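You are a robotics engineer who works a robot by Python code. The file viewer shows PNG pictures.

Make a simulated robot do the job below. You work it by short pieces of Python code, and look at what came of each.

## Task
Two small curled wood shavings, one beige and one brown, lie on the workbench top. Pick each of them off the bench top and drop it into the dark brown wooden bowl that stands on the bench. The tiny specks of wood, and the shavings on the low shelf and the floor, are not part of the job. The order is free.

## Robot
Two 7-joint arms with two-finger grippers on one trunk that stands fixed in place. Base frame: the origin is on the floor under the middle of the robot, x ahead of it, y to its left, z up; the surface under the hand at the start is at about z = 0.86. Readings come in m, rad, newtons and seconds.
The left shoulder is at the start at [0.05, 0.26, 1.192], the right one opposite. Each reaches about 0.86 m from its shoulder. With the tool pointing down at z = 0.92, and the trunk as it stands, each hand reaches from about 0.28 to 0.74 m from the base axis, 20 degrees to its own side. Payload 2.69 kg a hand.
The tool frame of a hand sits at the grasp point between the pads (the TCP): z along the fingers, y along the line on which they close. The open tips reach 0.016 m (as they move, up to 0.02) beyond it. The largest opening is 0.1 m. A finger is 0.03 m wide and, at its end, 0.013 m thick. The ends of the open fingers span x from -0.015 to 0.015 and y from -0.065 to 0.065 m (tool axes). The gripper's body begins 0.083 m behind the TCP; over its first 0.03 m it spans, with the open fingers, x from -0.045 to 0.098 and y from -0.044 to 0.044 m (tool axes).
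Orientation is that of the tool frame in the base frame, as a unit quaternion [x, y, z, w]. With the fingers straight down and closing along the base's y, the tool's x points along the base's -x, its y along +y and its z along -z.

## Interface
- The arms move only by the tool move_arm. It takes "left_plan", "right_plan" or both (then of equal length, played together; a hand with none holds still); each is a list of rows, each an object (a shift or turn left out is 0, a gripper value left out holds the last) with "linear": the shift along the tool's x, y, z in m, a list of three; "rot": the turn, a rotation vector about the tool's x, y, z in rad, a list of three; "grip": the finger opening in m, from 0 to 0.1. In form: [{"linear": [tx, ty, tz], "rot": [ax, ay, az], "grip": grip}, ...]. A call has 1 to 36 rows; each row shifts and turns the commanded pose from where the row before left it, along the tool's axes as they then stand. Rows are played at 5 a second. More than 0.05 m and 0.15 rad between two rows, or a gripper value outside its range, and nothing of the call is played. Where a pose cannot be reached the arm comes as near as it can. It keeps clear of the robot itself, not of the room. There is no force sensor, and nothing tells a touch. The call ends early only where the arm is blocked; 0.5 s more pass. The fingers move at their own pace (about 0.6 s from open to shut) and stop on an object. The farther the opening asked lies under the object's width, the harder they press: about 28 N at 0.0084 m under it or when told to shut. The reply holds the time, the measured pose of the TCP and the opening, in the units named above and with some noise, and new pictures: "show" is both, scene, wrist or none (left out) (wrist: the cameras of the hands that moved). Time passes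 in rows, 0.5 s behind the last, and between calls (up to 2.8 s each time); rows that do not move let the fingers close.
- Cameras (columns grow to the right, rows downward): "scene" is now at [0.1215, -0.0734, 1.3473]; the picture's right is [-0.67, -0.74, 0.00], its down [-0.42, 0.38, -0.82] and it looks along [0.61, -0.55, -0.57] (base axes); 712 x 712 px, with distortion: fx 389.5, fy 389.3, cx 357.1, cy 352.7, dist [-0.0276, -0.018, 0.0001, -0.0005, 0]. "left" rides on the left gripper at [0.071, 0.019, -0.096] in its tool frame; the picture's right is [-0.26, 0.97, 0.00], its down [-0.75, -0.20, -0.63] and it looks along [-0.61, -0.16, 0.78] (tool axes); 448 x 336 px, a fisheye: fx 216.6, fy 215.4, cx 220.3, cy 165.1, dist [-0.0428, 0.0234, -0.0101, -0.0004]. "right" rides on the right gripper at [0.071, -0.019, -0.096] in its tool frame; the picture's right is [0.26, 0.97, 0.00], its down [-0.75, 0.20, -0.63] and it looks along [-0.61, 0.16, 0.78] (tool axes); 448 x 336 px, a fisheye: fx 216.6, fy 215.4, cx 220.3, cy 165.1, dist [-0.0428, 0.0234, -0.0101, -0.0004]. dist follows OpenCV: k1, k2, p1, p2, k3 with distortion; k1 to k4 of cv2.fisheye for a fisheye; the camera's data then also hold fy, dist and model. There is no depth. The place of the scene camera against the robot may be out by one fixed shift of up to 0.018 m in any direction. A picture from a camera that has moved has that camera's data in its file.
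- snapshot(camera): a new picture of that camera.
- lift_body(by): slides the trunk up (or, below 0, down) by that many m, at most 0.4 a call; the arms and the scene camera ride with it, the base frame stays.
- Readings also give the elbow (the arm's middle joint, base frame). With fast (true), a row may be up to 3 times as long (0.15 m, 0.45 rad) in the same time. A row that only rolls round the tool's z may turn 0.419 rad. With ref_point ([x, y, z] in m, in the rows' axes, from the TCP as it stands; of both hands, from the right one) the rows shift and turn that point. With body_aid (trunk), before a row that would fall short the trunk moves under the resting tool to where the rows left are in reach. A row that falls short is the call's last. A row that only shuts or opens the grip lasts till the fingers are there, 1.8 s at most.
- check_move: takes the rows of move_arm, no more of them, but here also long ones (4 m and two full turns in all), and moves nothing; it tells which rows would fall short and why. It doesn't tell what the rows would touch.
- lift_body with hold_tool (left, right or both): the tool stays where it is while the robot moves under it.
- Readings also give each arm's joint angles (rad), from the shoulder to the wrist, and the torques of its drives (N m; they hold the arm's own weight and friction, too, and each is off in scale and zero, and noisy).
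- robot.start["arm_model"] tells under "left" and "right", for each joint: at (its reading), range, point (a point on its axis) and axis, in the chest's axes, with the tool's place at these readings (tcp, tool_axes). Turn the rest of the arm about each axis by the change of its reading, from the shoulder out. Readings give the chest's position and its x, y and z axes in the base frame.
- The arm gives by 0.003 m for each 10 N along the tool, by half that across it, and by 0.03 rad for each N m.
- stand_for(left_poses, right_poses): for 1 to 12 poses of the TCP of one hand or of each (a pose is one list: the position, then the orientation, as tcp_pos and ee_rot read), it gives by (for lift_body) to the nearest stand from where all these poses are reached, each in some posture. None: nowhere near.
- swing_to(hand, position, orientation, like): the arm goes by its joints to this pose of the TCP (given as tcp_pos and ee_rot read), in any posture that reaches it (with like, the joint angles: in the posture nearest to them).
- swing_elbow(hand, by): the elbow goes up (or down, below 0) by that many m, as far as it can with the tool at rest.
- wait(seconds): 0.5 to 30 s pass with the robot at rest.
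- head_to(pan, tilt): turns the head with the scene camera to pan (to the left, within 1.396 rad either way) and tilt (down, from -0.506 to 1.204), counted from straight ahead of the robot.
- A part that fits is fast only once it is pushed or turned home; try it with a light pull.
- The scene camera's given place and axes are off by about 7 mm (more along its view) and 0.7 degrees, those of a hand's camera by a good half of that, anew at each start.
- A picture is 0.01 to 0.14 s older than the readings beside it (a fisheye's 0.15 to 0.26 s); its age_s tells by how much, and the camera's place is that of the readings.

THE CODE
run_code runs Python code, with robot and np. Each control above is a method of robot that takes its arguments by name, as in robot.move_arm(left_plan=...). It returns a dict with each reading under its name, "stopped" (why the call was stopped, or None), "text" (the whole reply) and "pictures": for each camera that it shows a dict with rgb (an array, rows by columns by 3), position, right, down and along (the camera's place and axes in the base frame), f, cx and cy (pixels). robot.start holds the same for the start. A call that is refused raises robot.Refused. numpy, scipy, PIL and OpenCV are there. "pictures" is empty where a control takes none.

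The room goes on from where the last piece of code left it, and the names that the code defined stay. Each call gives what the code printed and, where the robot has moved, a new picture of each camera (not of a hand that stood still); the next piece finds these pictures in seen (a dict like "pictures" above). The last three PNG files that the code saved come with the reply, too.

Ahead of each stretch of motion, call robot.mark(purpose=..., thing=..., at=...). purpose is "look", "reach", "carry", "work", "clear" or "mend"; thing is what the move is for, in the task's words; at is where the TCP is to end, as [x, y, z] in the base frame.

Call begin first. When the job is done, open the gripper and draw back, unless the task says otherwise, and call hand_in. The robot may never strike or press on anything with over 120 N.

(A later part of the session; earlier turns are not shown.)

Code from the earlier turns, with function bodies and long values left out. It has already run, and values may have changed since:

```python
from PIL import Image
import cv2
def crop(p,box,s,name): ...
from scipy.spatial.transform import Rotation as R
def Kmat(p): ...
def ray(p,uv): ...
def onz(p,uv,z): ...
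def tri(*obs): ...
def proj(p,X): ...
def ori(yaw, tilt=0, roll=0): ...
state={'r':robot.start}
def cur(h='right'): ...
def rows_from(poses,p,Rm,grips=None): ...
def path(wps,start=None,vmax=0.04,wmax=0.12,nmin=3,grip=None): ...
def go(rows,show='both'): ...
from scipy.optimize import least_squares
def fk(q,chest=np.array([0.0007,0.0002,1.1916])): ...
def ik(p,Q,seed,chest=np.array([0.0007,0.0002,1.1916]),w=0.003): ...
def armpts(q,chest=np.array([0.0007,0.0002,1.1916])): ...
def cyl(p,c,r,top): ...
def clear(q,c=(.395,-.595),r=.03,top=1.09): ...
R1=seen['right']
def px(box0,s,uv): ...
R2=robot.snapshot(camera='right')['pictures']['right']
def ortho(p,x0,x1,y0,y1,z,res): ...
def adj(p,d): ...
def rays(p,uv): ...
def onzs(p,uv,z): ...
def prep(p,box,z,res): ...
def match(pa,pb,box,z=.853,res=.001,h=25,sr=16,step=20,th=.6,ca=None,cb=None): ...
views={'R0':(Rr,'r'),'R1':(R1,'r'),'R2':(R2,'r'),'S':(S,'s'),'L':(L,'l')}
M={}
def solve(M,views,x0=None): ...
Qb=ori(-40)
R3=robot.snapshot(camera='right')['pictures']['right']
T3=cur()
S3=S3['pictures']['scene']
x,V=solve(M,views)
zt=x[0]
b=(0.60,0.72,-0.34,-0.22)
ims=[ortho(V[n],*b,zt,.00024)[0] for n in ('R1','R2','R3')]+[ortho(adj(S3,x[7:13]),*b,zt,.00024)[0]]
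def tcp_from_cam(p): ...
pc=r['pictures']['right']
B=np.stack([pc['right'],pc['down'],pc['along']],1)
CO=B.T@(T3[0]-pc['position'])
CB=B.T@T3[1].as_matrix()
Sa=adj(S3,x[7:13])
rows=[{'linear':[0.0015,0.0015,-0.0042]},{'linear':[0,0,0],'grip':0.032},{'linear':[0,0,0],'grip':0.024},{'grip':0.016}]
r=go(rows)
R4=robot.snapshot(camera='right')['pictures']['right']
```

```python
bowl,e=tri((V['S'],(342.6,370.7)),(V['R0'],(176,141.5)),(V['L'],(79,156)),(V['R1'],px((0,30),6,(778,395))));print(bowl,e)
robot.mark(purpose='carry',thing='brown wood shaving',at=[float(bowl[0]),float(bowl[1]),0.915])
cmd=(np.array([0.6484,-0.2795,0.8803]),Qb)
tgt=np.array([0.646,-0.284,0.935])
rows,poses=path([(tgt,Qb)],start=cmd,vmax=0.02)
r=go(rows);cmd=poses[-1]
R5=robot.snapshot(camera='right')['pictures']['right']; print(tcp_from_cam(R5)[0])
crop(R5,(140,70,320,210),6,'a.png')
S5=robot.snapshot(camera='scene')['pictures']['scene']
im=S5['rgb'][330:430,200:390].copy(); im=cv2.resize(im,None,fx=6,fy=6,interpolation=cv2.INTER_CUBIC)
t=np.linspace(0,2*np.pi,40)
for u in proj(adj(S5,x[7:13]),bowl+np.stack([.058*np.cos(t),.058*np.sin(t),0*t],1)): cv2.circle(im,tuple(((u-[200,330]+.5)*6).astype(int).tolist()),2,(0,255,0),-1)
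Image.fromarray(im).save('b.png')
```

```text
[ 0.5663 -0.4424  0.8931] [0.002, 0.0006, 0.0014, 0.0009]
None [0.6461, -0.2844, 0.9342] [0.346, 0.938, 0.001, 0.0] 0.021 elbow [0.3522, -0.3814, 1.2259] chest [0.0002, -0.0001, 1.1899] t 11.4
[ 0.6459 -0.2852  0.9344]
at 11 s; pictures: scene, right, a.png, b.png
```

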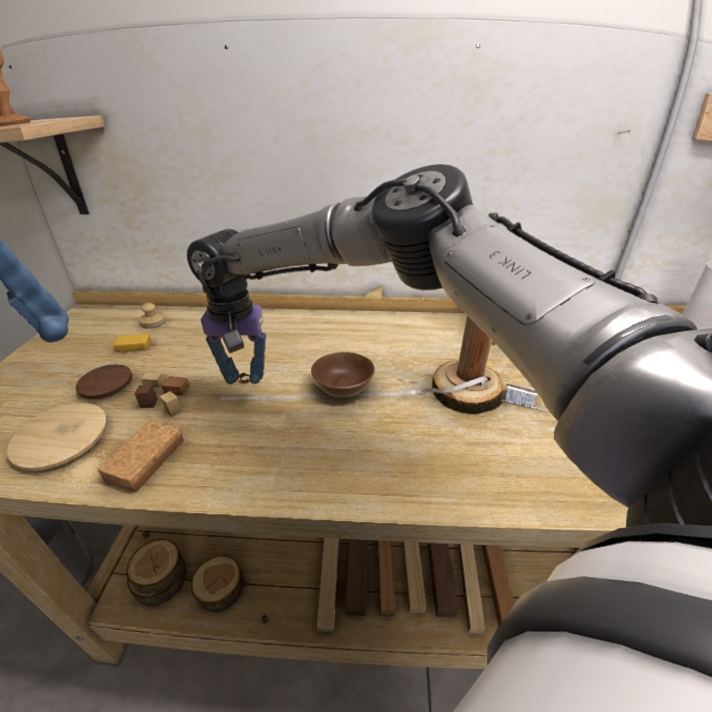

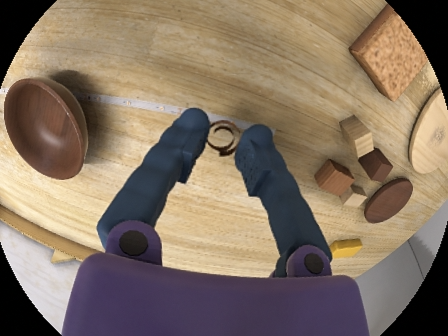

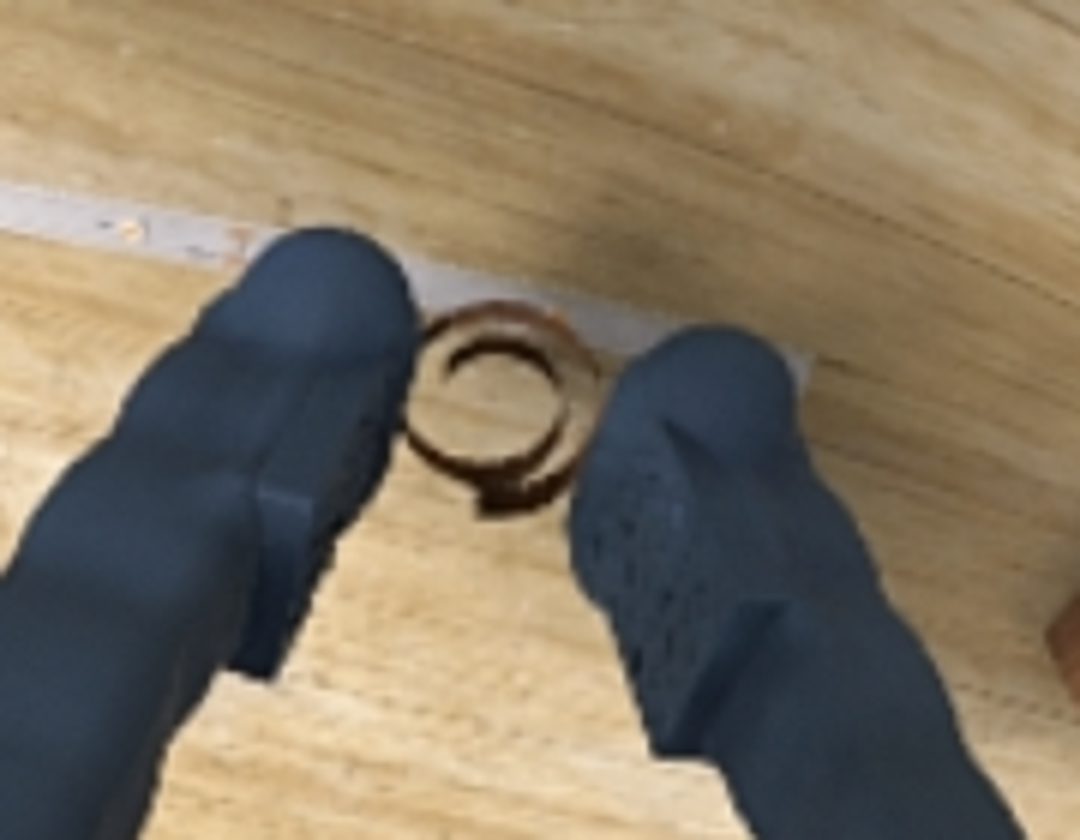

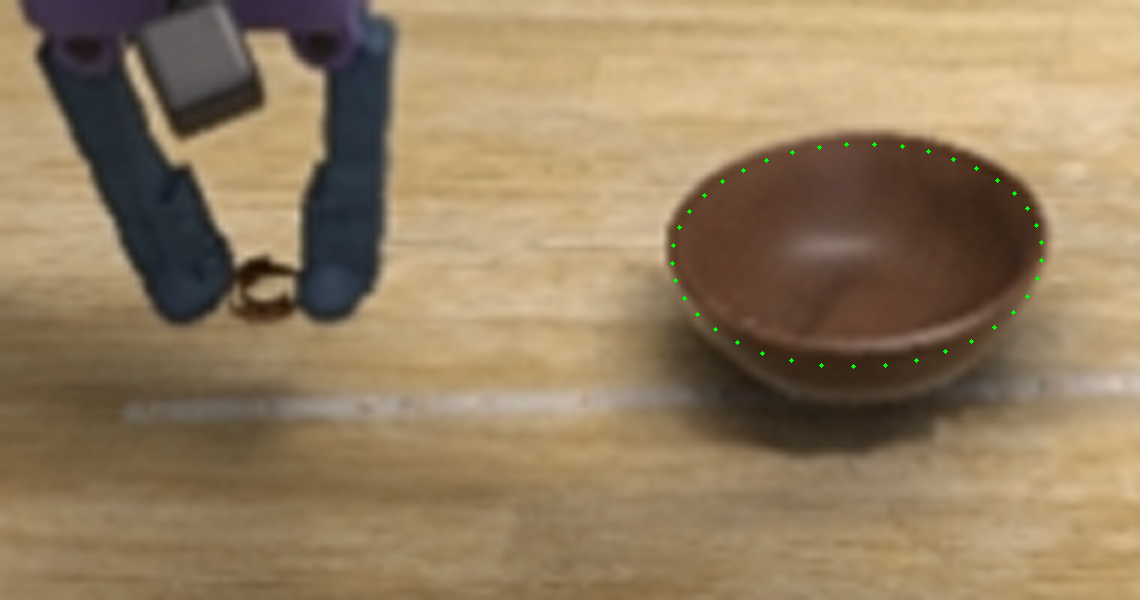

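```python
bw=np.array([0.567,-0.443])
rows,poses=path([([0.615,-0.35,0.955],Qb),([0.574,-0.43,0.945],Qb),([bw[0],bw[1],0.912],Qb)],start=cmd,vmax=0.03)
print(len(rows),robot.check_move(right_plan=rows)['text'])
q=np.array(state['r']['right_joint angles'])
for p,Q in poses:
    q,e=ik(p,Q,q); print(p,round(clear(q,(.397,-.609),.03,1.08),3),end=' | ')
r=go(rows);cmd=poses[-1]
R6=robot.snapshot(camera='right')['pictures']['right']
print(r['right_joint angles'])
```

```text
9 every row is in reach
[ 0.6422 -0.2924  0.9391] 0.182 | [ 0.6345 -0.3091  0.9463] 0.176 | [ 0.6226 -0.3344  0.9536] 0.168 | [ 0.61   -0.3602  0.9549] 0.154 | [ 0.5953 -0.3892  0.9531] 0.138 | [ 0.5814 -0.4159  0.9492] 0.121 | [ 0.5722 -0.4334  0.9418] 0.108 | [ 0.5684 -0.4405  0.9233] 0.096 | [ 0.567 -0.443  0.912] 0.089 | None [0.5665, -0.4431, 0.9119] [0.346, 0.938, 0.001, 0.0] 0.021 elbow [0.2692, -0.5077, 1.2206] chest [0.0003, 0.0002, 1.1914] t 13.7
[1.759, 0.885, -2.14, 1.232, -1.302, 1.218, -2.169]
at 14 s; pictures: scene, right
```

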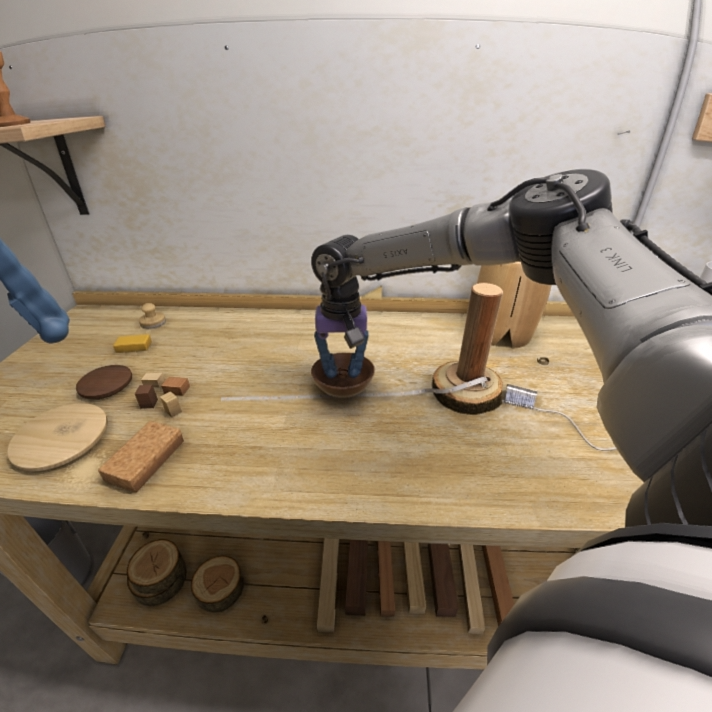

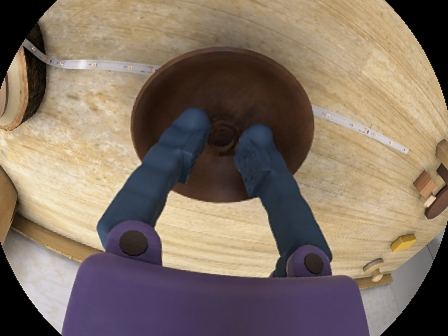

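```python
sp=[px((400,230),4,u) for u in [(348,80),(380,55),(440,46),(520,54),(590,75),(625,105),(600,135),(520,142),(440,132),(375,110)]]
rp=[px((0,0),4,u) for u in [(5,357),(40,395),(62,450),(72,500),(62,545),(35,560),(2,545)]]
r1p=[px((0,30),6,u) for u in [(3,865),(40,920),(60,970),(45,1003),(3,990)]]
def f(v):
    return np.concatenate([np.hypot(*(onzs(V[n],pp,v[2])[:,:2]-v[:2]).T)-v[3] for n,pp in (('S',sp),('R0',rp),('R1',r1p))])
s=least_squares(f,[.47,-.84,1.06,.07]);print(s.x,np.abs(s.fun).max()); vase=s.x
for u in [(370,462),(455,470),(500,462),(525,440)]:
    p=onz(V['S'],px((400,230),4,u),zt);print(p,np.hypot(*(p[:2]-vase[:2])))
# silhouette radius by height from right edge
for u in [(622,150),(605,240),(580,320),(550,390),(528,435)]:
    o,d=ray(V['S'],px((400,230),4,u)); t=((vase[:2]-o[:2])@d[:2])/(d[:2]@d[:2]);p=o+t*d;print('sil',round(p[2],3),round(np.hypot(*(p[:2]-vase[:2])),3))
for n,uv in dict(conn=(520,397),box=(608,342),boxb=(590,327),shade=(674,338),adapter=(665,395)).items(): print(n,onz(V['S'],uv,zt))
b=(0.1,0.6,-1.05,-0.55)
Image.fromarray(np.hstack([ortho(V[n],*b,zt,.0008)[0] for n in ('S','R0')])).save('a.png')
b=(0.30,0.39,-0.86,-0.77)
Image.fromarray(np.hstack([ortho(V[n],*b,zt,.0002)[0] for n in ('S','R0')])).save('b.png')
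```

```text
[ 0.4684 -0.8578  1.0536  0.0714] 0.007090042808833852
[ 0.4547 -0.7938  0.8536] 0.06541837387647213
[ 0.4176 -0.8225  0.8536] 0.06183374861713078
[ 0.4045 -0.8495  0.8536] 0.06448232643764001
[ 0.4063 -0.8826  0.8536] 0.06686276258424804
sil 1.034 0.073
sil 0.985 0.077
sil 0.936 0.077
sil 0.89 0.072
sil 0.859 0.068
conn [ 0.3199 -0.6737  0.8536]
box [ 0.278  -1.0098  0.8536]
boxb [ 0.3351 -1.0496  0.8536]
shade [ 0.1727 -1.154   0.8536]
adapter [ 0.1274 -0.8912  0.8536]
at 14 s; pictures: a.png, b.png
```

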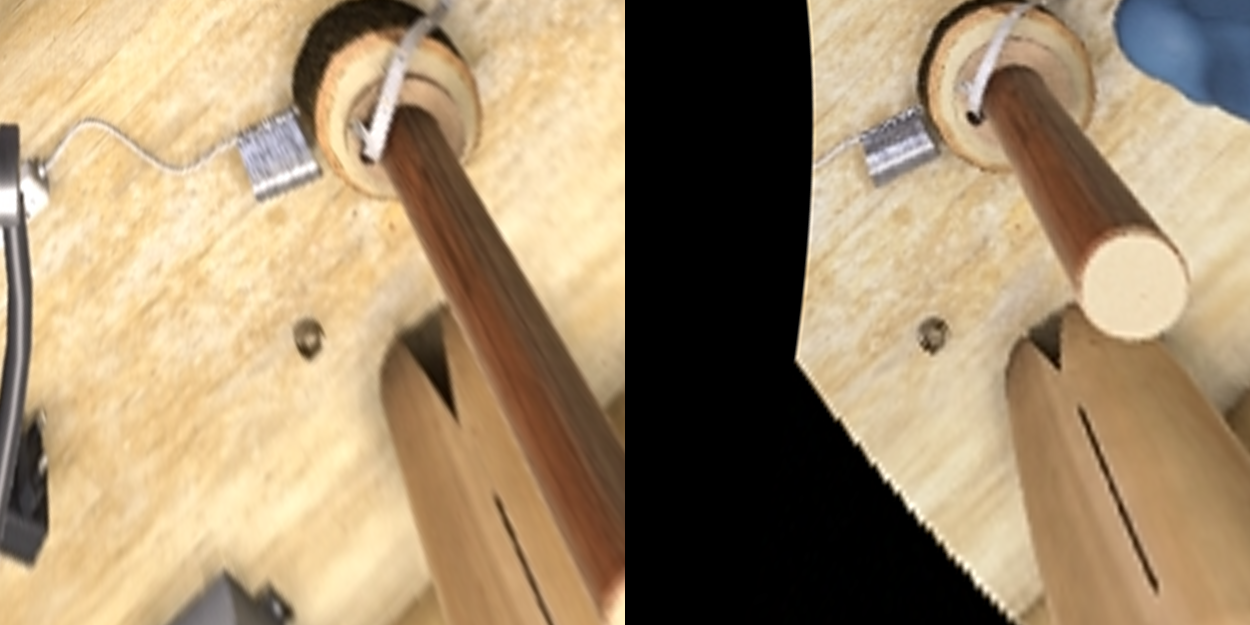

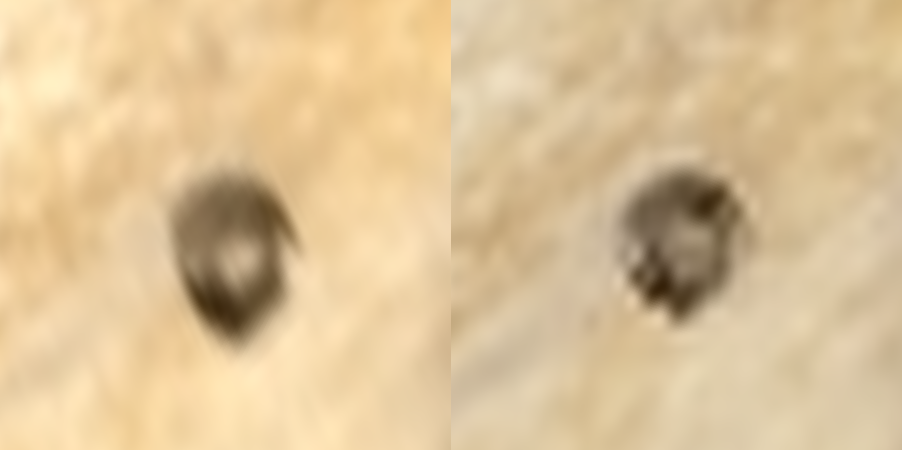

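```python
def boxpts(p,Q):
    L=[[xx,yy,zz] for xx in (-.045,0,.045) for yy in (-.044,0,.044) for zz in (-.083,-.113,-.125)]+[[.098,yy,zz] for yy in(-.044,0) for zz in (-.083,-.113)]
    L+=[[.045*np.cos(a),.045*np.sin(a),zz] for a in np.arange(0,6.28,.5) for zz in (-.15,-.18,-.205)]
    L+=[[xx,yy,.02] for xx in(-.015,.015) for yy in (-.042,.042)]
    return p+Q.apply(L)
def handclr(p,Q,c,r,top): return min(cyl(a,c,r,top) for a in boxpts(p,Q))
be=np.array([.345,-.816,.879])
for yaw in (-20,-30,-40,-50):
    for tl in (10,14,18):
        Q=ori(yaw,tl); p=be-Q.apply([.003,0,.02])+[0,0,-.02]
        q,e=ik(p,Q,np.array([1.4,1.3,-1.6,1.,-1.6,1.2,-2.6]))
        print(yaw,tl,'vase clr',round(handclr(p,Q,vase[:2],.077,1.06),3),q,round(e,4))
Qe=ori(-35,14)
ze=Qe.as_matrix()[:,2]
pre=be-ze*0.09; print(pre)
cands={'over':[([.56,-.445,.975],Qb),([.47,-.49,1.09],Qb),([.36,-.60,1.15],ori(-38,6)),([.305,-.745,1.08],ori(-35,12)),(pre,Qe)],
'round':[([.555,-.445,.97],Qb),([.43,-.46,1.05],Qb),([.29,-.57,1.08],ori(-38,6)),([.28,-.72,1.04],ori(-35,12)),(pre,Qe)]}
for k,w in cands.items():
    rows,poses=path(w,start=cmd,vmax=.042)
    print(k,len(rows),robot.check_move(right_plan=rows)['text'])
    q=np.array(state['r']['right_joint angles'])
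    for p,Q in poses:
        q,e=ik(p,Q,q); print(p,q,fk(q)[2][3],round(clear(q,(.397,-.609),.03,1.08),3),round(handclr(p,Q,(.397,-.609),.03,1.08),3),round(handclr(p,Q,vase[:2],.077,1.06),3))
```

```text
-20 10 vase clr 0.024 [ 0.9352  1.6399 -1.3711  1.2631 -1.5775  0.9498 -2.982 ] 0.075
-20 14 vase clr 0.032 [ 1.0059  1.669  -1.466   1.2949 -1.5748  0.8624 -2.982 ] 0.0702
-20 18 vase clr 0.039 [ 1.0472  1.697  -1.5333  1.3247 -1.5736  0.7718 -2.982 ] 0.0658
-30 10 vase clr 0.023 [ 1.9163  1.6112 -2.2691  1.139  -1.5451  1.0389 -2.982 ] 0.0455
-30 14 vase clr 0.031 [ 1.7737  1.6448 -2.1306  1.1763 -1.5577  0.9673 -2.982 ] 0.0397
-30 18 vase clr 0.035 [ 1.674   1.6767 -2.0465  1.2135 -1.5624  0.886  -2.982 ] 0.0343
-40 10 vase clr 0.015 [ 0.5728  1.5354 -0.9236  0.9834 -1.4549  1.0785 -2.982 ] 0.0166
-40 14 vase clr 0.023 [ 1.4909  1.5838 -1.8997  1.0401 -1.4129  0.9717 -2.982 ] 0.01
-40 18 vase clr 0.027 [ 1.544   1.6208 -1.9583  1.0852 -1.4256  0.8944 -2.982 ] 0.0032
-50 10 vase clr 0.008 [ 1.2713  1.5016 -1.6709  0.888  -1.3702  1.0813 -2.9037] 0.0
-50 14 vase clr 0.016 [ 1.2883  1.5574 -1.7014  0.9971 -1.4184  0.9905 -2.8342] 0.0
-50 18 vase clr 0.021 [ 1.2984  1.6054 -1.7263  1.0912 -1.4779  0.9029 -2.7625] 0.0
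[ 0.3272 -0.8035  0.9663]
over 19 right hand would fall short: row 17, 19 (row 17: joint 7 at its end (1 is at the shoulder); short by 0.017 m and 0.0 rad; another posture of the arm reaches the last pose; with body_aid the robot looks for a place from which the rows are in reach)
[ 0.5666 -0.4431  0.9262] [ 1.7885  0.8937 -2.1379  1.2485 -1.3044  1.2452 -2.1715] [ 0.2677 -0.5064  1.2285] 0.091 0.163 0.29
[ 0.5637 -0.4439  0.9534] [ 1.8445  0.9129 -2.1322  1.2755 -1.3034  1.2983 -2.1647] [ 0.2607 -0.5106  1.2394] 0.103 0.161 0.289
[ 0.5557 -0.4465  0.9898] [ 1.9222  0.9462 -2.1244  1.3178 -1.3035  1.3719 -2.1551] [ 0.2485 -0.5175  1.2528] 0.12 0.153 0.284
[ 0.5362 -0.4549  1.0242] [ 2.0108  1.0123 -2.1193  1.3914 -1.315   1.4499 -2.143 ] [ 0.2265 -0.5306  1.2628] 0.12 0.136 0.275
[ 0.5088 -0.468   1.0557] [ 2.1041  1.1003 -2.1119  1.4752 -1.3338  1.5379 -2.1366] [ 0.198  -0.5461  1.2665] 0.092 0.108 0.265
[ 0.4801 -0.4838  1.0819] [ 2.1892  1.1905 -2.0997  1.5446 -1.3551  1.6301 -2.1422] [ 0.1695 -0.5598  1.2636] 0.063 0.077 0.255
[ 0.4536 -0.5015  1.1024] [ 2.2637  1.2789 -2.0824  1.6033 -1.3916  1.7132 -2.1612] [ 0.1429 -0.5708  1.2554] 0.039 0.048 0.24
[ 0.4246 -0.5254  1.1221] [ 2.3388  1.3782 -2.0527  1.6514 -1.4441  1.8087 -2.2055] [ 0.1151 -0.5803  1.2408] 0.03 0.026 0.223
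[ 0.3957 -0.5536  1.1385] [ 2.4034  1.4736 -2.0121  1.6742 -1.5054  1.9058 -2.2782] [ 0.0907 -0.5865  1.2228] 0.041 0.04 0.207
[ 0.3706 -0.5839  1.1485] [ 2.4496  1.5548 -1.9697  1.6718 -1.5758  1.9817 -2.3741] [ 0.0718 -0.5894  1.2049] 0.054 0.052 0.192
[ 0.3517 -0.6148  1.1487] [ 1.9416  1.6202 -1.432   1.6508 -1.6276  1.9871 -2.4847] [ 0.053  -0.5904  1.1954] 0.05 0.05 0.175
[ 0.3339 -0.6511  1.1382] [ 1.9376  1.6858 -1.434   1.6095 -1.6764  1.9519 -2.6164] [ 0.0328 -0.5899  1.1876] 0.041 0.04 0.154
[ 0.3183 -0.6891  1.1202] [ 1.924   1.7443 -1.4539  1.5503 -1.7174  1.881  -2.7508] [ 0.0148 -0.5883  1.1808] 0.041 0.045 0.133
[ 0.3078 -0.7238  1.0979] [ 1.9075  1.783  -1.4904  1.4788 -1.741   1.7881 -2.8683] [ 0.003  -0.5866  1.1766] 0.059 0.074 0.117
[ 0.3051 -0.7503  1.0745] [ 1.891   1.7964 -1.5403  1.4078 -1.744   1.6883 -2.9511] [-0.001  -0.5859  1.1751] 0.081 0.097 0.103
[ 0.3077 -0.7718  1.0449] [ 1.4718  1.8006 -1.3409  1.342  -1.6174  1.4846 -2.982 ] [-0.0048 -0.5855  1.2017] 0.096 0.113 0.086
[ 0.3147 -0.7898  1.008 ] [ 1.3508  1.7807 -1.37    1.2956 -1.5736  1.3327 -2.982 ] [ 0.0032 -0.5866  1.2063] 0.102 0.123 0.069
[ 0.3224 -0.7995  0.9806] [ 1.375   1.7488 -1.4668  1.2557 -1.569   1.2506 -2.982 ] [ 0.013  -0.5881  1.2012] 0.104 0.126 0.054
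[ 0.3272 -0.8035  0.9663] [ 1.4122  1.7287 -1.5367  1.2325 -1.5689  1.212  -2.982 ] [ 0.0191 -0.5888  1.1973] 0.105 0.126 0.046
round 18 right hand would fall short: row 17 (row 17: joint 7 at its end (1 is at the shoulder); short by 0.02 m and 0.0 rad; another posture of the arm reaches the last pose; with body_aid the robot looks for a place from which the rows are in reach)
[ 0.5659 -0.4433  0.9272] [ 1.7916  0.8964 -2.1381  1.2524 -1.3053  1.247  -2.1702] [ 0.267  -0.507   1.2291] 0.091 0.163 0.29
[ 0.5601 -0.4442  0.9554] [ 1.8538  0.9249 -2.1341  1.2946 -1.3084  1.3015 -2.1573] [ 0.2574 -0.5131  1.2405] 0.103 0.158 0.287
[ 0.5439 -0.4463  0.9869] [ 1.9356  0.9817 -2.1317  1.3772 -1.3214  1.3663 -2.13  ] [ 0.2389 -0.5248  1.252 ] 0.115 0.145 0.281
[ 0.5107 -0.4494  1.0135] [ 2.0307  1.0858 -2.1313  1.5222 -1.3536  1.4369 -2.0808] [ 0.2067 -0.5438  1.257 ] 0.108 0.123 0.275
[ 0.4691 -0.4538  1.0351] [ 2.1233  1.214  -2.1224  1.6795 -1.3904  1.5239 -2.0342] [ 0.1679 -0.563   1.2515] 0.085 0.097 0.271
[ 0.4304 -0.4599  1.0499] [ 2.195   1.3369 -2.1034  1.8065 -1.4203  1.6148 -2.008 ] [ 0.1323 -0.5768  1.2378] 0.071 0.079 0.27
[ 0.3926 -0.4732  1.0603] [ 2.2538  1.4767 -2.0684  1.9226 -1.4725  1.7112 -2.015 ] [ 0.0944 -0.5867  1.2148] 0.061 0.065 0.267
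[ 0.3516 -0.4968  1.0694] [ 2.2987  1.6383 -2.0036  2.0104 -1.5282  1.8323 -2.0762] [ 0.0532 -0.5903  1.1826] 0.06 0.062 0.262
[ 0.3157 -0.5266  1.0762] [ 2.3229  1.7809 -1.9227  2.048  -1.5847  1.9399 -2.1868] [ 0.0186 -0.5864  1.1521] 0.07 0.073 0.255
[ 0.2932 -0.5588  1.0797] [ 2.2966  1.8692 -1.8324  2.029  -1.6384  1.9871 -2.3191] [-0.0046 -0.5809  1.1356] 0.066 0.067 0.24
[ 0.2871 -0.5927  1.0782] [ 2.2925  1.9079 -1.8057  1.9622 -1.702   1.9803 -2.4548] [-0.0144 -0.5776  1.1281] 0.05 0.051 0.217
[ 0.2834 -0.6343  1.0698] [ 2.2801  1.9368 -1.7955  1.8617 -1.7721  1.9341 -2.6122] [-0.0222 -0.5749  1.1231] 0.042 0.044 0.188
[ 0.281  -0.6779  1.0566] [ 2.2676  1.9505 -1.8017  1.7403 -1.8292  1.8596 -2.7649] [-0.0263 -0.5735  1.1212] 0.052 0.059 0.162
[ 0.28   -0.7169  1.0414] [ 2.2605  1.9504 -1.8231  1.619  -1.8638  1.772  -2.8933] [-0.0265 -0.5735  1.1214] 0.072 0.085 0.142
[ 0.2861 -0.749   1.0226] [ 2.2577  1.9201 -1.8781  1.4886 -1.8684  1.6742 -2.9763] [-0.0189 -0.5764  1.1266] 0.091 0.107 0.118
[ 0.3037 -0.778   0.9967] [ 1.5634  1.8185 -1.5527  1.3522 -1.6141  1.3502 -2.982 ] [-0.0108 -0.5846  1.1924] 0.101 0.118 0.084
[ 0.319  -0.7954  0.9768] [ 1.4272  1.7603 -1.5183  1.273  -1.5745  1.2495 -2.982 ] [ 0.0088 -0.5876  1.1987] 0.104 0.124 0.058
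[ 0.3272 -0.8035  0.9663] [ 1.4195  1.7287 -1.5422  1.2325 -1.5705  1.2131 -2.982 ] [ 0.019  -0.5888  1.197 ] 0.105 0.126 0.046
at 14 s; pictures: scene
```

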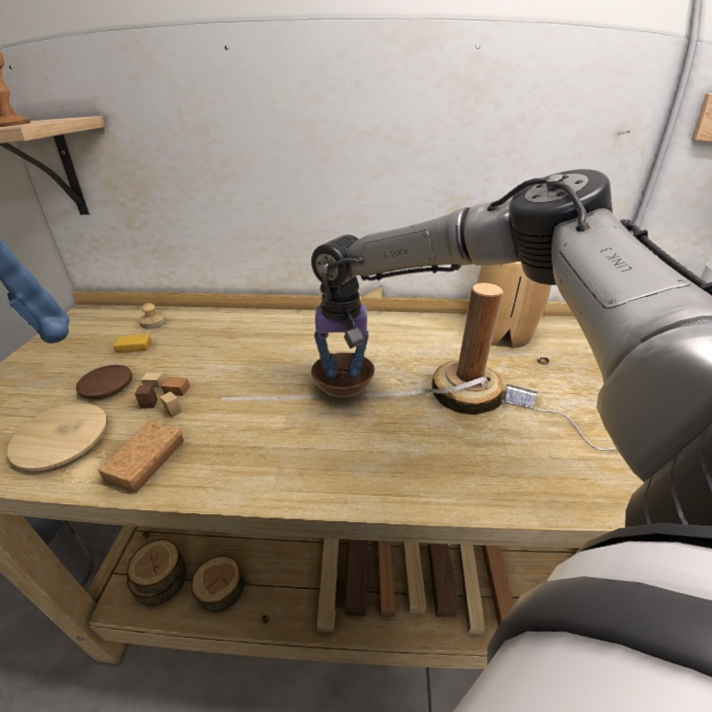

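```python
Qe=ori(-49,15); ze=Qe.as_matrix()[:,2]
pe=np.array([.345,-.816,.859])-Qe.apply([.003,0,.02]); pre=pe-ze*0.085; print(pe,pre)
w=[([.562,-.444,.975],Qb),([.465,-.46,1.085],ori(-42,0)),([.315,-.565,1.14],ori(-47,2)),([.29,-.725,1.075],ori(-50,10)),(pre,Qe)]
rows,poses=path(w,start=cmd,vmax=.042)
rows2,poses2=path([(pe,Qe)],start=poses[-1],vmax=.02)
print(len(rows),robot.check_move(right_plan=rows+rows2)['text'])
q=np.array(state['r']['right_joint angles'])
for p,Q in poses+poses2:
    q,e=ik(p,Q,q); print(p,q,fk(q)[2][3],round(clear(q,(.397,-.609),.03,1.08),3),round(handclr(p,Q,(.397,-.609),.03,1.08),3),round(handclr(p,Q,vase[:2],.077,1.06),3))
```

```text
[ 0.3435 -0.8143  0.8791] [ 0.3291 -0.7977  0.9612]
20 every row is in reach
[ 0.5667 -0.4431  0.9261] [ 1.7883  0.8932 -2.1378  1.2478 -1.3042  1.2452 -2.1716] [ 0.2679 -0.5063  1.2285] 0.091 0.163 0.29
[ 0.5647 -0.4435  0.9533] [ 1.8427  0.9093 -2.1315  1.2709 -1.3019  1.2982 -2.1658] [ 0.2617 -0.5098  1.2393] 0.103 0.162 0.289
[ 0.5581 -0.4446  0.9894] [ 1.9181  0.9368 -2.1233  1.3089 -1.3002  1.3704 -2.1513] [ 0.251  -0.5156  1.2529] 0.121 0.156 0.287
[ 0.5371 -0.4474  1.0239] [ 2.01    1.0023 -2.1189  1.4012 -1.3124  1.4458 -2.1115] [ 0.229  -0.5287  1.2638] 0.126 0.142 0.282
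[ 0.5062 -0.452   1.0552] [ 2.1081  1.0929 -2.1113  1.5181 -1.3306  1.5309 -2.0658] [ 0.1995 -0.5449  1.2682] 0.104 0.118 0.28
[ 0.4736 -0.458   1.0796] [ 2.1946  1.1865 -2.0983  1.6243 -1.3469  1.6184 -2.0285] [ 0.17   -0.5592  1.265 ] 0.083 0.095 0.28
[ 0.4424 -0.4674  1.0969] [ 2.2667  1.2813 -2.0812  1.7141 -1.3682  1.7026 -1.999 ] [ 0.1421 -0.5711  1.2552] 0.067 0.074 0.276
[ 0.4051 -0.4847  1.1129] [ 2.3405  1.4013 -2.0486  1.7979 -1.399   1.8139 -1.9911] [ 0.1097 -0.5821  1.2359] 0.057 0.056 0.267
[ 0.3673 -0.5079  1.1265] [ 2.4032  1.5242 -1.9982  1.8544 -1.4356  1.9395 -2.0146] [ 0.0795 -0.5886  1.2108] 0.06 0.054 0.259
[ 0.3355 -0.5347  1.136 ] [ 1.4317  1.6366 -0.9748  1.8739 -1.4418  1.9871 -2.0777] [ 0.0471 -0.5902  1.2034] 0.072 0.068 0.251
[ 0.3159 -0.5625  1.14  ] [ 1.4237  1.7097 -0.9651  1.8462 -1.447   1.9871 -2.1586] [ 0.0233 -0.5889  1.2072] 0.067 0.061 0.239
[ 0.3068 -0.5946  1.1358] [ 1.4178  1.7662 -0.9885  1.8029 -1.4882  1.9435 -2.2571] [ 0.0053 -0.5867  1.2097] 0.053 0.046 0.218
[ 0.2991 -0.6342  1.1234] [ 1.4047  1.8185 -1.0354  1.7356 -1.5356  1.8648 -2.3739] [-0.0109 -0.5839  1.2123] 0.04 0.036 0.192
[ 0.2934 -0.6751  1.1054] [ 1.3896  1.8521 -1.0951  1.6512 -1.5758  1.7668 -2.4838] [-0.0209 -0.5818  1.214 ] 0.041 0.05 0.162
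[ 0.2904 -0.7113  1.0848] [ 1.3758  1.8655 -1.1586  1.5665 -1.6027  1.6628 -2.5694] [-0.0246 -0.5809  1.2146] 0.06 0.076 0.132
[ 0.2911 -0.7385  1.0629] [ 1.3636  1.8627 -1.2214  1.4954 -1.6147  1.5618 -2.6313] [-0.0232 -0.5812  1.2141] 0.08 0.094 0.111
[ 0.2987 -0.7618  1.0343] [ 1.3461  1.8354 -1.2938  1.4152 -1.6156  1.448  -2.6842] [-0.0141 -0.5833  1.212 ] 0.093 0.104 0.089
[ 0.3119 -0.7818  0.9998] [ 1.3209  1.7853 -1.3726  1.3243 -1.6036  1.3213 -2.7246] [ 0.0022 -0.5864  1.208 ] 0.099 0.104 0.066
[ 0.323  -0.7929  0.9744] [ 1.2994  1.7405 -1.426   1.2579 -1.5867  1.2328 -2.7466] [ 0.0166 -0.5884  1.2041] 0.101 0.103 0.047
[ 0.3291 -0.7977  0.9612] [ 1.2873  1.7149 -1.4525  1.2231 -1.5752  1.1881 -2.7566] [ 0.0247 -0.5892  1.2016] 0.102 0.103 0.04
[ 0.33   -0.7988  0.9557] [ 1.2819  1.7076 -1.4638  1.2127 -1.5683  1.1724 -2.7599] [ 0.0271 -0.5894  1.2008] 0.102 0.103 0.038
[ 0.332  -0.801   0.9448] [ 1.2705  1.6921 -1.4858  1.1907 -1.5534  1.1415 -2.7672] [ 0.032  -0.5898  1.1991] 0.103 0.104 0.036
[ 0.3348 -0.8043  0.9284] [ 1.252   1.6664 -1.5174  1.1546 -1.5281  1.0957 -2.7802] [ 0.04   -0.5902  1.1962] 0.105 0.105 0.031
[ 0.3377 -0.8076  0.9119] [ 1.2316  1.6378 -1.5475  1.1145 -1.4987  1.051  -2.7962] [ 0.0489 -0.5904  1.1927] 0.102 0.106 0.027
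[ 0.3406 -0.811   0.8955] [ 1.2091  1.606  -1.5756  1.0699 -1.4645  1.0078 -2.8157] [ 0.0585 -0.5903  1.1885] 0.101 0.107 0.023
[ 0.3425 -0.8132  0.8846] [ 1.1928  1.583  -1.5933  1.0374 -1.4387  0.98   -2.831 ] [ 0.0654 -0.59    1.1852] 0.101 0.108 0.02
[ 0.3435 -0.8143  0.8791] [ 1.1842  1.5709 -1.6018  1.0202 -1.4249  0.9664 -2.8395] [ 0.069  -0.5898  1.1835] 0.101 0.108 0.018
at 14 s; pictures: scene
```

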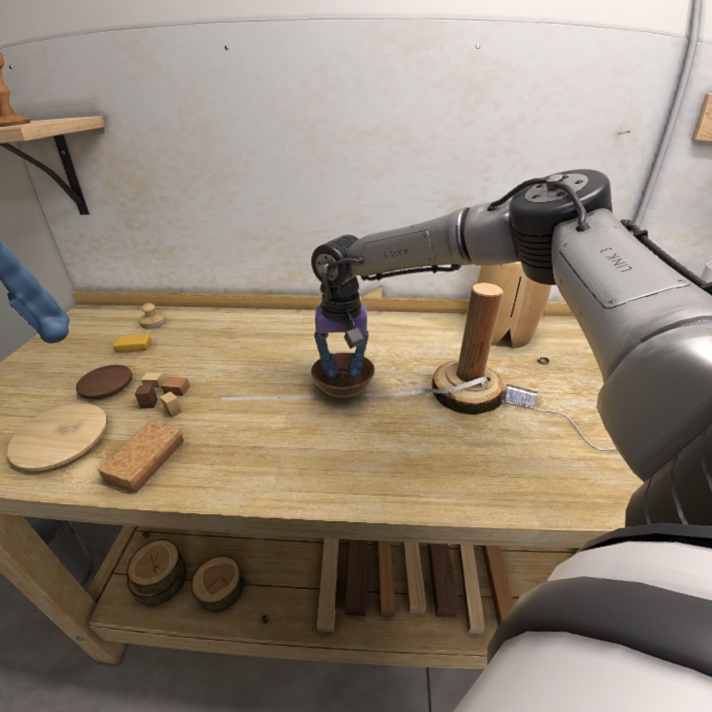

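```python
robot.mark(purpose='clear',thing='brown wood shaving',at=[0.567,-0.443,0.912])
r=go([{'grip':0.044}])
R7=robot.snapshot(camera='right')['pictures']['right']
im=np.clip(R7['rgb'][40:210,120:330].astype(float)*1.8,0,255).astype(np.uint8)
Image.fromarray(im).resize((1050,850),Image.BICUBIC).save('a.png')
```

```text
None [0.5667, -0.4434, 0.9119] [0.346, 0.938, 0.001, 0.0] 0.0446 elbow [0.2692, -0.5077, 1.2206] chest [0.0004, 0.0001, 1.1913] t 14.6
at 15 s; pictures: scene, right, a.png
```

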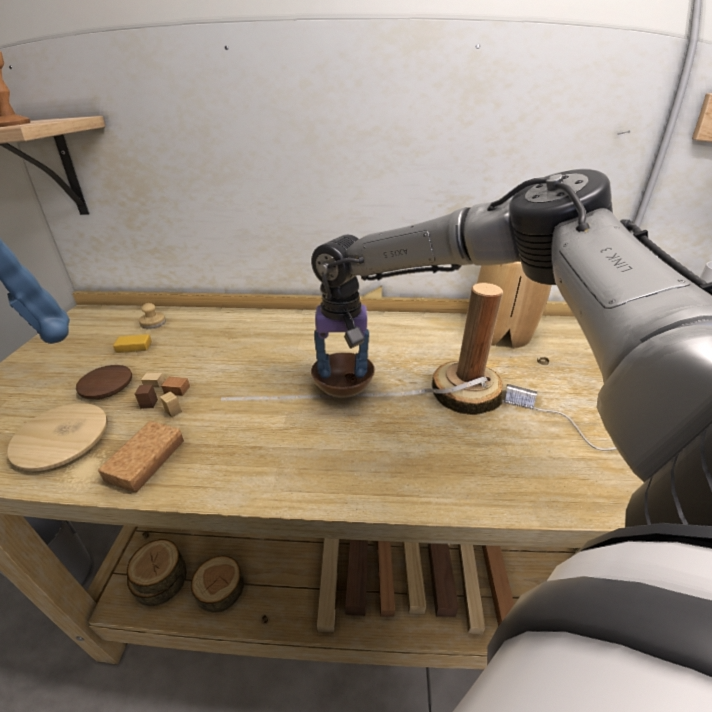

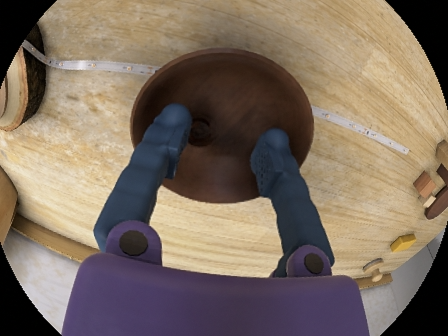

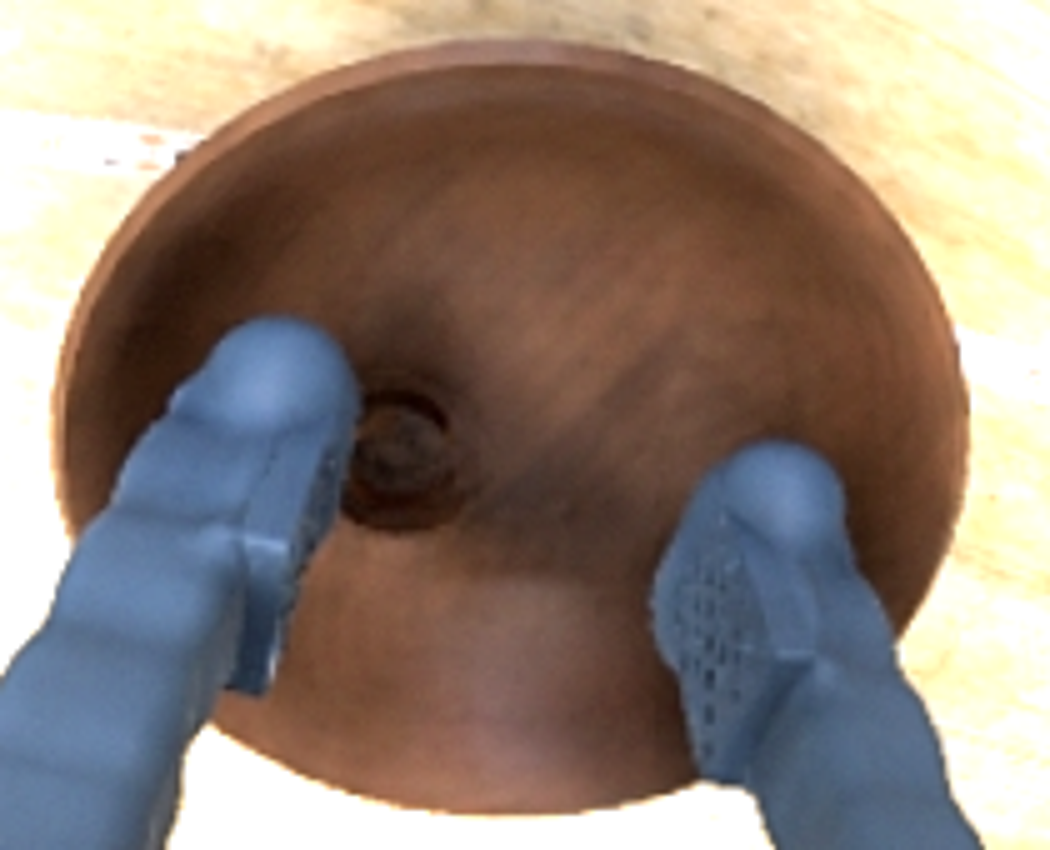

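```python
w=[([.562,-.444,.975],Qb),([.46,-.455,1.085],ori(-42,0)),([.298,-.56,1.14],ori(-47,3)),([.275,-.72,1.085],ori(-50,10)),(pre,Qe)]
rows,poses=path(w,start=cmd,vmax=.042)
rows2,poses2=path([(pe,Qe)],start=poses[-1],vmax=.02)
ck=robot.check_move(right_plan=rows+rows2)['text'];print(len(rows),ck)
print(min(handclr(p,Q,(.397,-.609),.03,1.08) for p,Q in poses))
if 'every row' in ck:
    robot.mark(purpose='reach',thing='beige wood shaving',at=pe.tolist())
    r=go(rows);cmd=poses[-1]
    print(r['right_joint angles'],r['right_joint torques'])
    R8=robot.snapshot(camera='right')['pictures']['right'];print(tcp_from_cam(R8)[0],cmd[0])
    crop(R8,(120,20,330,190),5,'a.png')
```

```text
20 every row is in reach
0.04987088137624079
None [0.3253, -0.7976, 0.9599] [0.415, 0.9, -0.054, 0.119] 0.0446 elbow [0.0215, -0.5872, 1.2081] chest [-0.0005, -0.0001, 1.1924] t 20.8
[1.206, 1.726, -1.4, 1.236, -1.557, 1.168, -2.742] [4.16, 6.96, 6.67, -0.56, -0.04, -0.23, 0.12]
[ 0.3247 -0.7978  0.9607] [ 0.3291 -0.7977  0.9612]
at 21 s; pictures: scene, right, a.png
```

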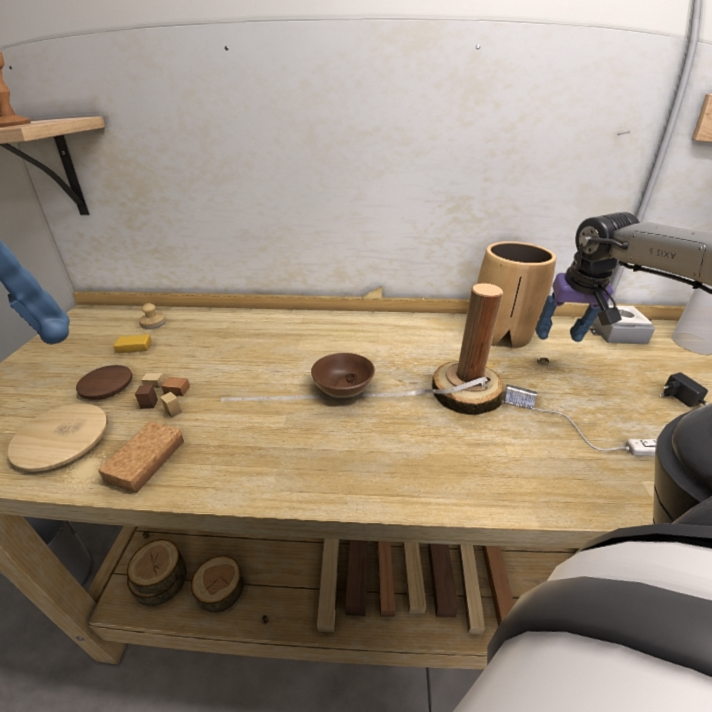

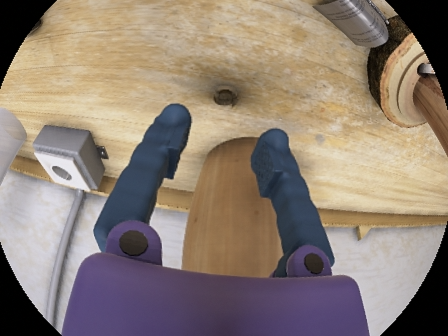

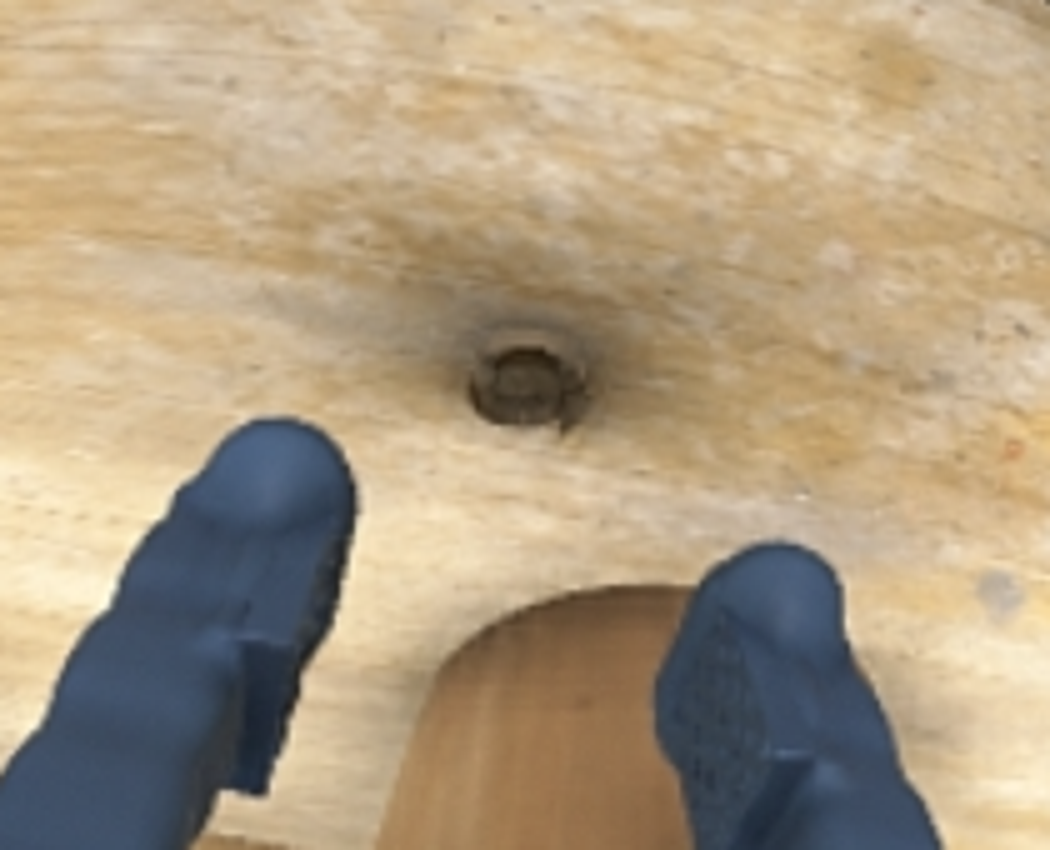

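```python
sn=[robot.snapshot(camera='right')['pictures']['right'] for _ in range(4)]
R8=dict(sn[-1]);R8['rgb']=np.mean([s_['rgb'].astype(float) for s_ in sn],0).astype(np.uint8)
views['R8']=(R8,'r');views['R7']=(R7,'r')
cs=x[7:13];cr=x[1:7]
for a,bx,kw in [('R0',(0.1,0.6,-1.05,-0.55),{}),('S',(0.05,0.6,-1.05,-0.55),dict(ca=cs))]:
    M[a,'R8']=match(views[a][0],R8,bx,res=.0008,h=22,sr=14,step=12,cb=cr,**kw); print(a,len(M[a,'R8']))
for a in ('R0','R1','R2'):
    M[a,'R7']=match(views[a][0],R7,(0.35,0.85,-0.75,-0.2),res=.0008,h=22,sr=14,step=16); print(a,len(M[a,'R7']))
x,V=solve(M,views);zt=x[0]
print(x[19:].reshape(-1,6)*1000)
b=(0.30,0.39,-0.86,-0.77)
Image.fromarray(np.hstack([ortho(V[n],*b,zt+.003,.0002)[0] for n in ('S','R0','R8')])).save('b.png')
crop(R8,(200,76,252,118),20,'a.png')
for u in [(445,660),(490,622),(550,597),(620,585),(690,587)]:
    p=onz(V['R8'],px((120,20),5,u),zt);print(p,np.hypot(*(p[:2]-vase[:2])))
c8=px((120,20),5,(530,378))
print(tri((V['R8'],c8),(V['S'],(542.8,360.7)),(V['R0'],(57.5,38))),onz(V['R8'],c8,zt+.0035))
```

```text
R0 83
S 394
R0 237
R1 284
R2 128
z 0.8566 +- 0.0017 rms 0.4027978179028165
r [ 3.0744 -1.4428 -6.2045 -1.9638  3.489  -6.034 ] [0.8386 1.037  1.0435 0.8129 1.3672 1.2941] 
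s [10.4983  1.5207 -0.8989  4.1361 13.5151 -1.9934] 
l [-0.4104  0.7866 -8.223  -1.2283 -0.7818  2.725 ]
[[-0.5708 -0.0734  1.168   0.1483  0.5986 -0.4791]
 [ 4.4643  2.642  -1.7267  0.7344 -0.8464  0.6815]
 [-1.8805 -1.0225 -1.4112 -0.292   0.7466 -1.3736]
 [ 0.3691  0.0535 -0.0316  0.0103  0.0338 -0.005 ]
 [-0.0369  0.0708 -0.7401 -0.0491 -0.0313  0.109 ]
 [-0.927  -0.7384 -0.3267 -0.2595 -0.1155 -0.2219]
 [ 0.8596 -0.8925  1.191   0.3759 -0.5892 -0.1062]
 [-1.67   -0.0452  0.5474 -0.7853  0.345   1.258 ]]
[ 0.4102 -0.8876  0.8566] 0.06540973759658095
[ 0.4041 -0.8685  0.8566] 0.06525306923700602
[ 0.404  -0.8503  0.8566] 0.06480186001145738
[ 0.409  -0.8333  0.8566] 0.06424185900230996
[ 0.418  -0.8189  0.8566] 0.06364785405468058
(array([ 0.3455, -0.8163,  0.8605]), [0.0006, 0.0003, 0.0003]) [ 0.3451 -0.8161  0.8601]
at 21 s; pictures: b.png, a.png
```

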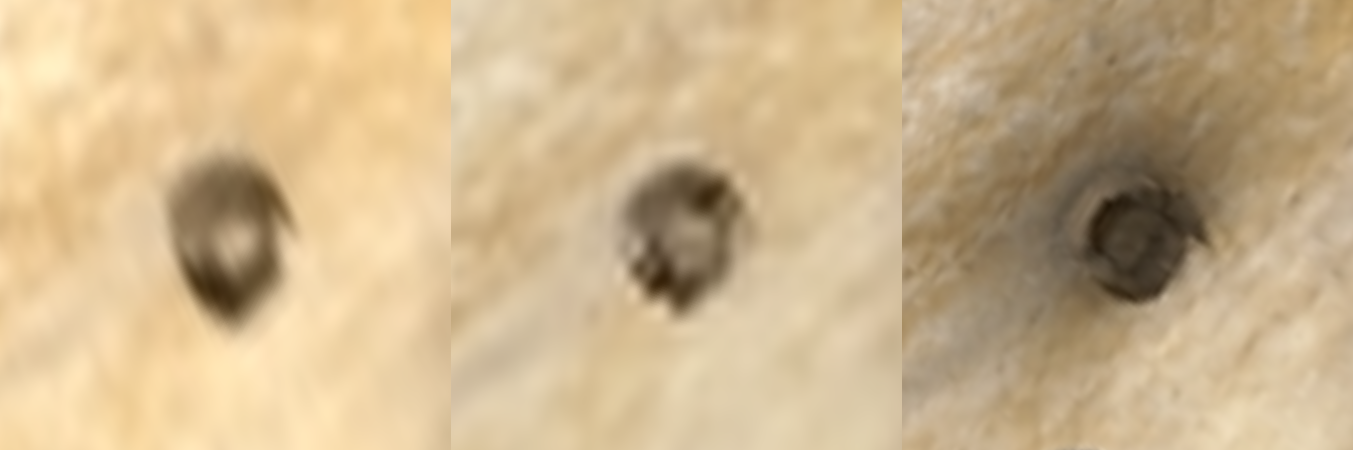

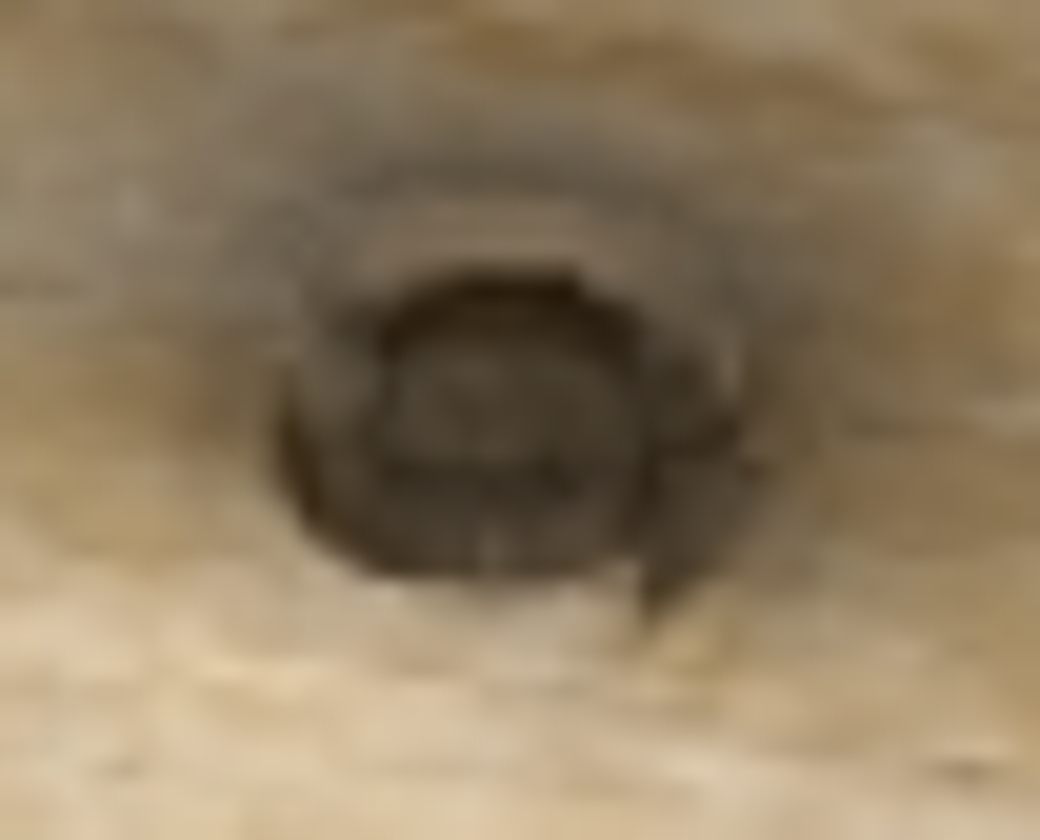

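```python
pc,Qc=tcp_from_cam(R8)
for u in [(223.3,136.5),px((140,70),6,(210,292)),px((140,70),6,(810,428))]:
    o,d=ray(V['R8'],u);o=Qc.inv().apply(o-pc);d=Qc.inv().apply(d);print(o+d*(0.013-o[2])/d[2])
print(pc,Qc.as_quat(),r['right_ee_rot'],Qe.as_quat())
cmd=(pc,Qc)
pe=np.array([.3452,-.8161,0])-Qe.apply([.003,0,.012]);pe[2]=0.881;print(pe,handclr(pe,Qe,vase[:2],.077,1.06))
rows,poses=path([(pe,Qe)],start=cmd,vmax=.018)
ck=robot.check_move(right_plan=rows)['text'];print(len(rows),ck)
if 'every row' in ck:
    r=go(rows);cmd=poses[-1]
    print(r['right_joint angles'],r['right_joint torques'])
    R9=robot.snapshot(camera='right')['pictures']['right'];print(tcp_from_cam(R9)[0],cmd[0])
    crop(R9,(140,70,320,210),6,'a.png')
    S9=robot.snapshot(camera='scene')['pictures']['scene']
    crop(S9,(490,230,630,390),7,'b.png')
```

```text
[ 0.0051 -0.0009  0.013 ]
[ 0.0102 -0.0324  0.013 ]
[0.011  0.0315 0.013 ]
[ 0.3247 -0.7978  0.9607] [ 0.4155  0.9    -0.0548  0.1197] [0.415, 0.9, -0.054, 0.119] [ 0.4111  0.9022 -0.0541  0.1188]
[ 0.3451 -0.8159  0.881 ] 0.01606846342689014
7 every row is in reach
None [0.3466, -0.815, 0.8817] [0.412, 0.902, -0.053, 0.119] 0.0441 elbow [0.0708, -0.5916, 1.1829] chest [-0.0007, 0.0003, 1.1925] t 22.5
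[1.101, 1.559, -1.506, 1.005, -1.429, 0.976, -2.841] [4.74, 8.85, 5.28, -1.8, -0.04, -0.42, 0.05]
[ 0.3454 -0.8154  0.8823] [ 0.3451 -0.8159  0.881 ]
at 23 s; pictures: scene, right, a.png, b.png
```

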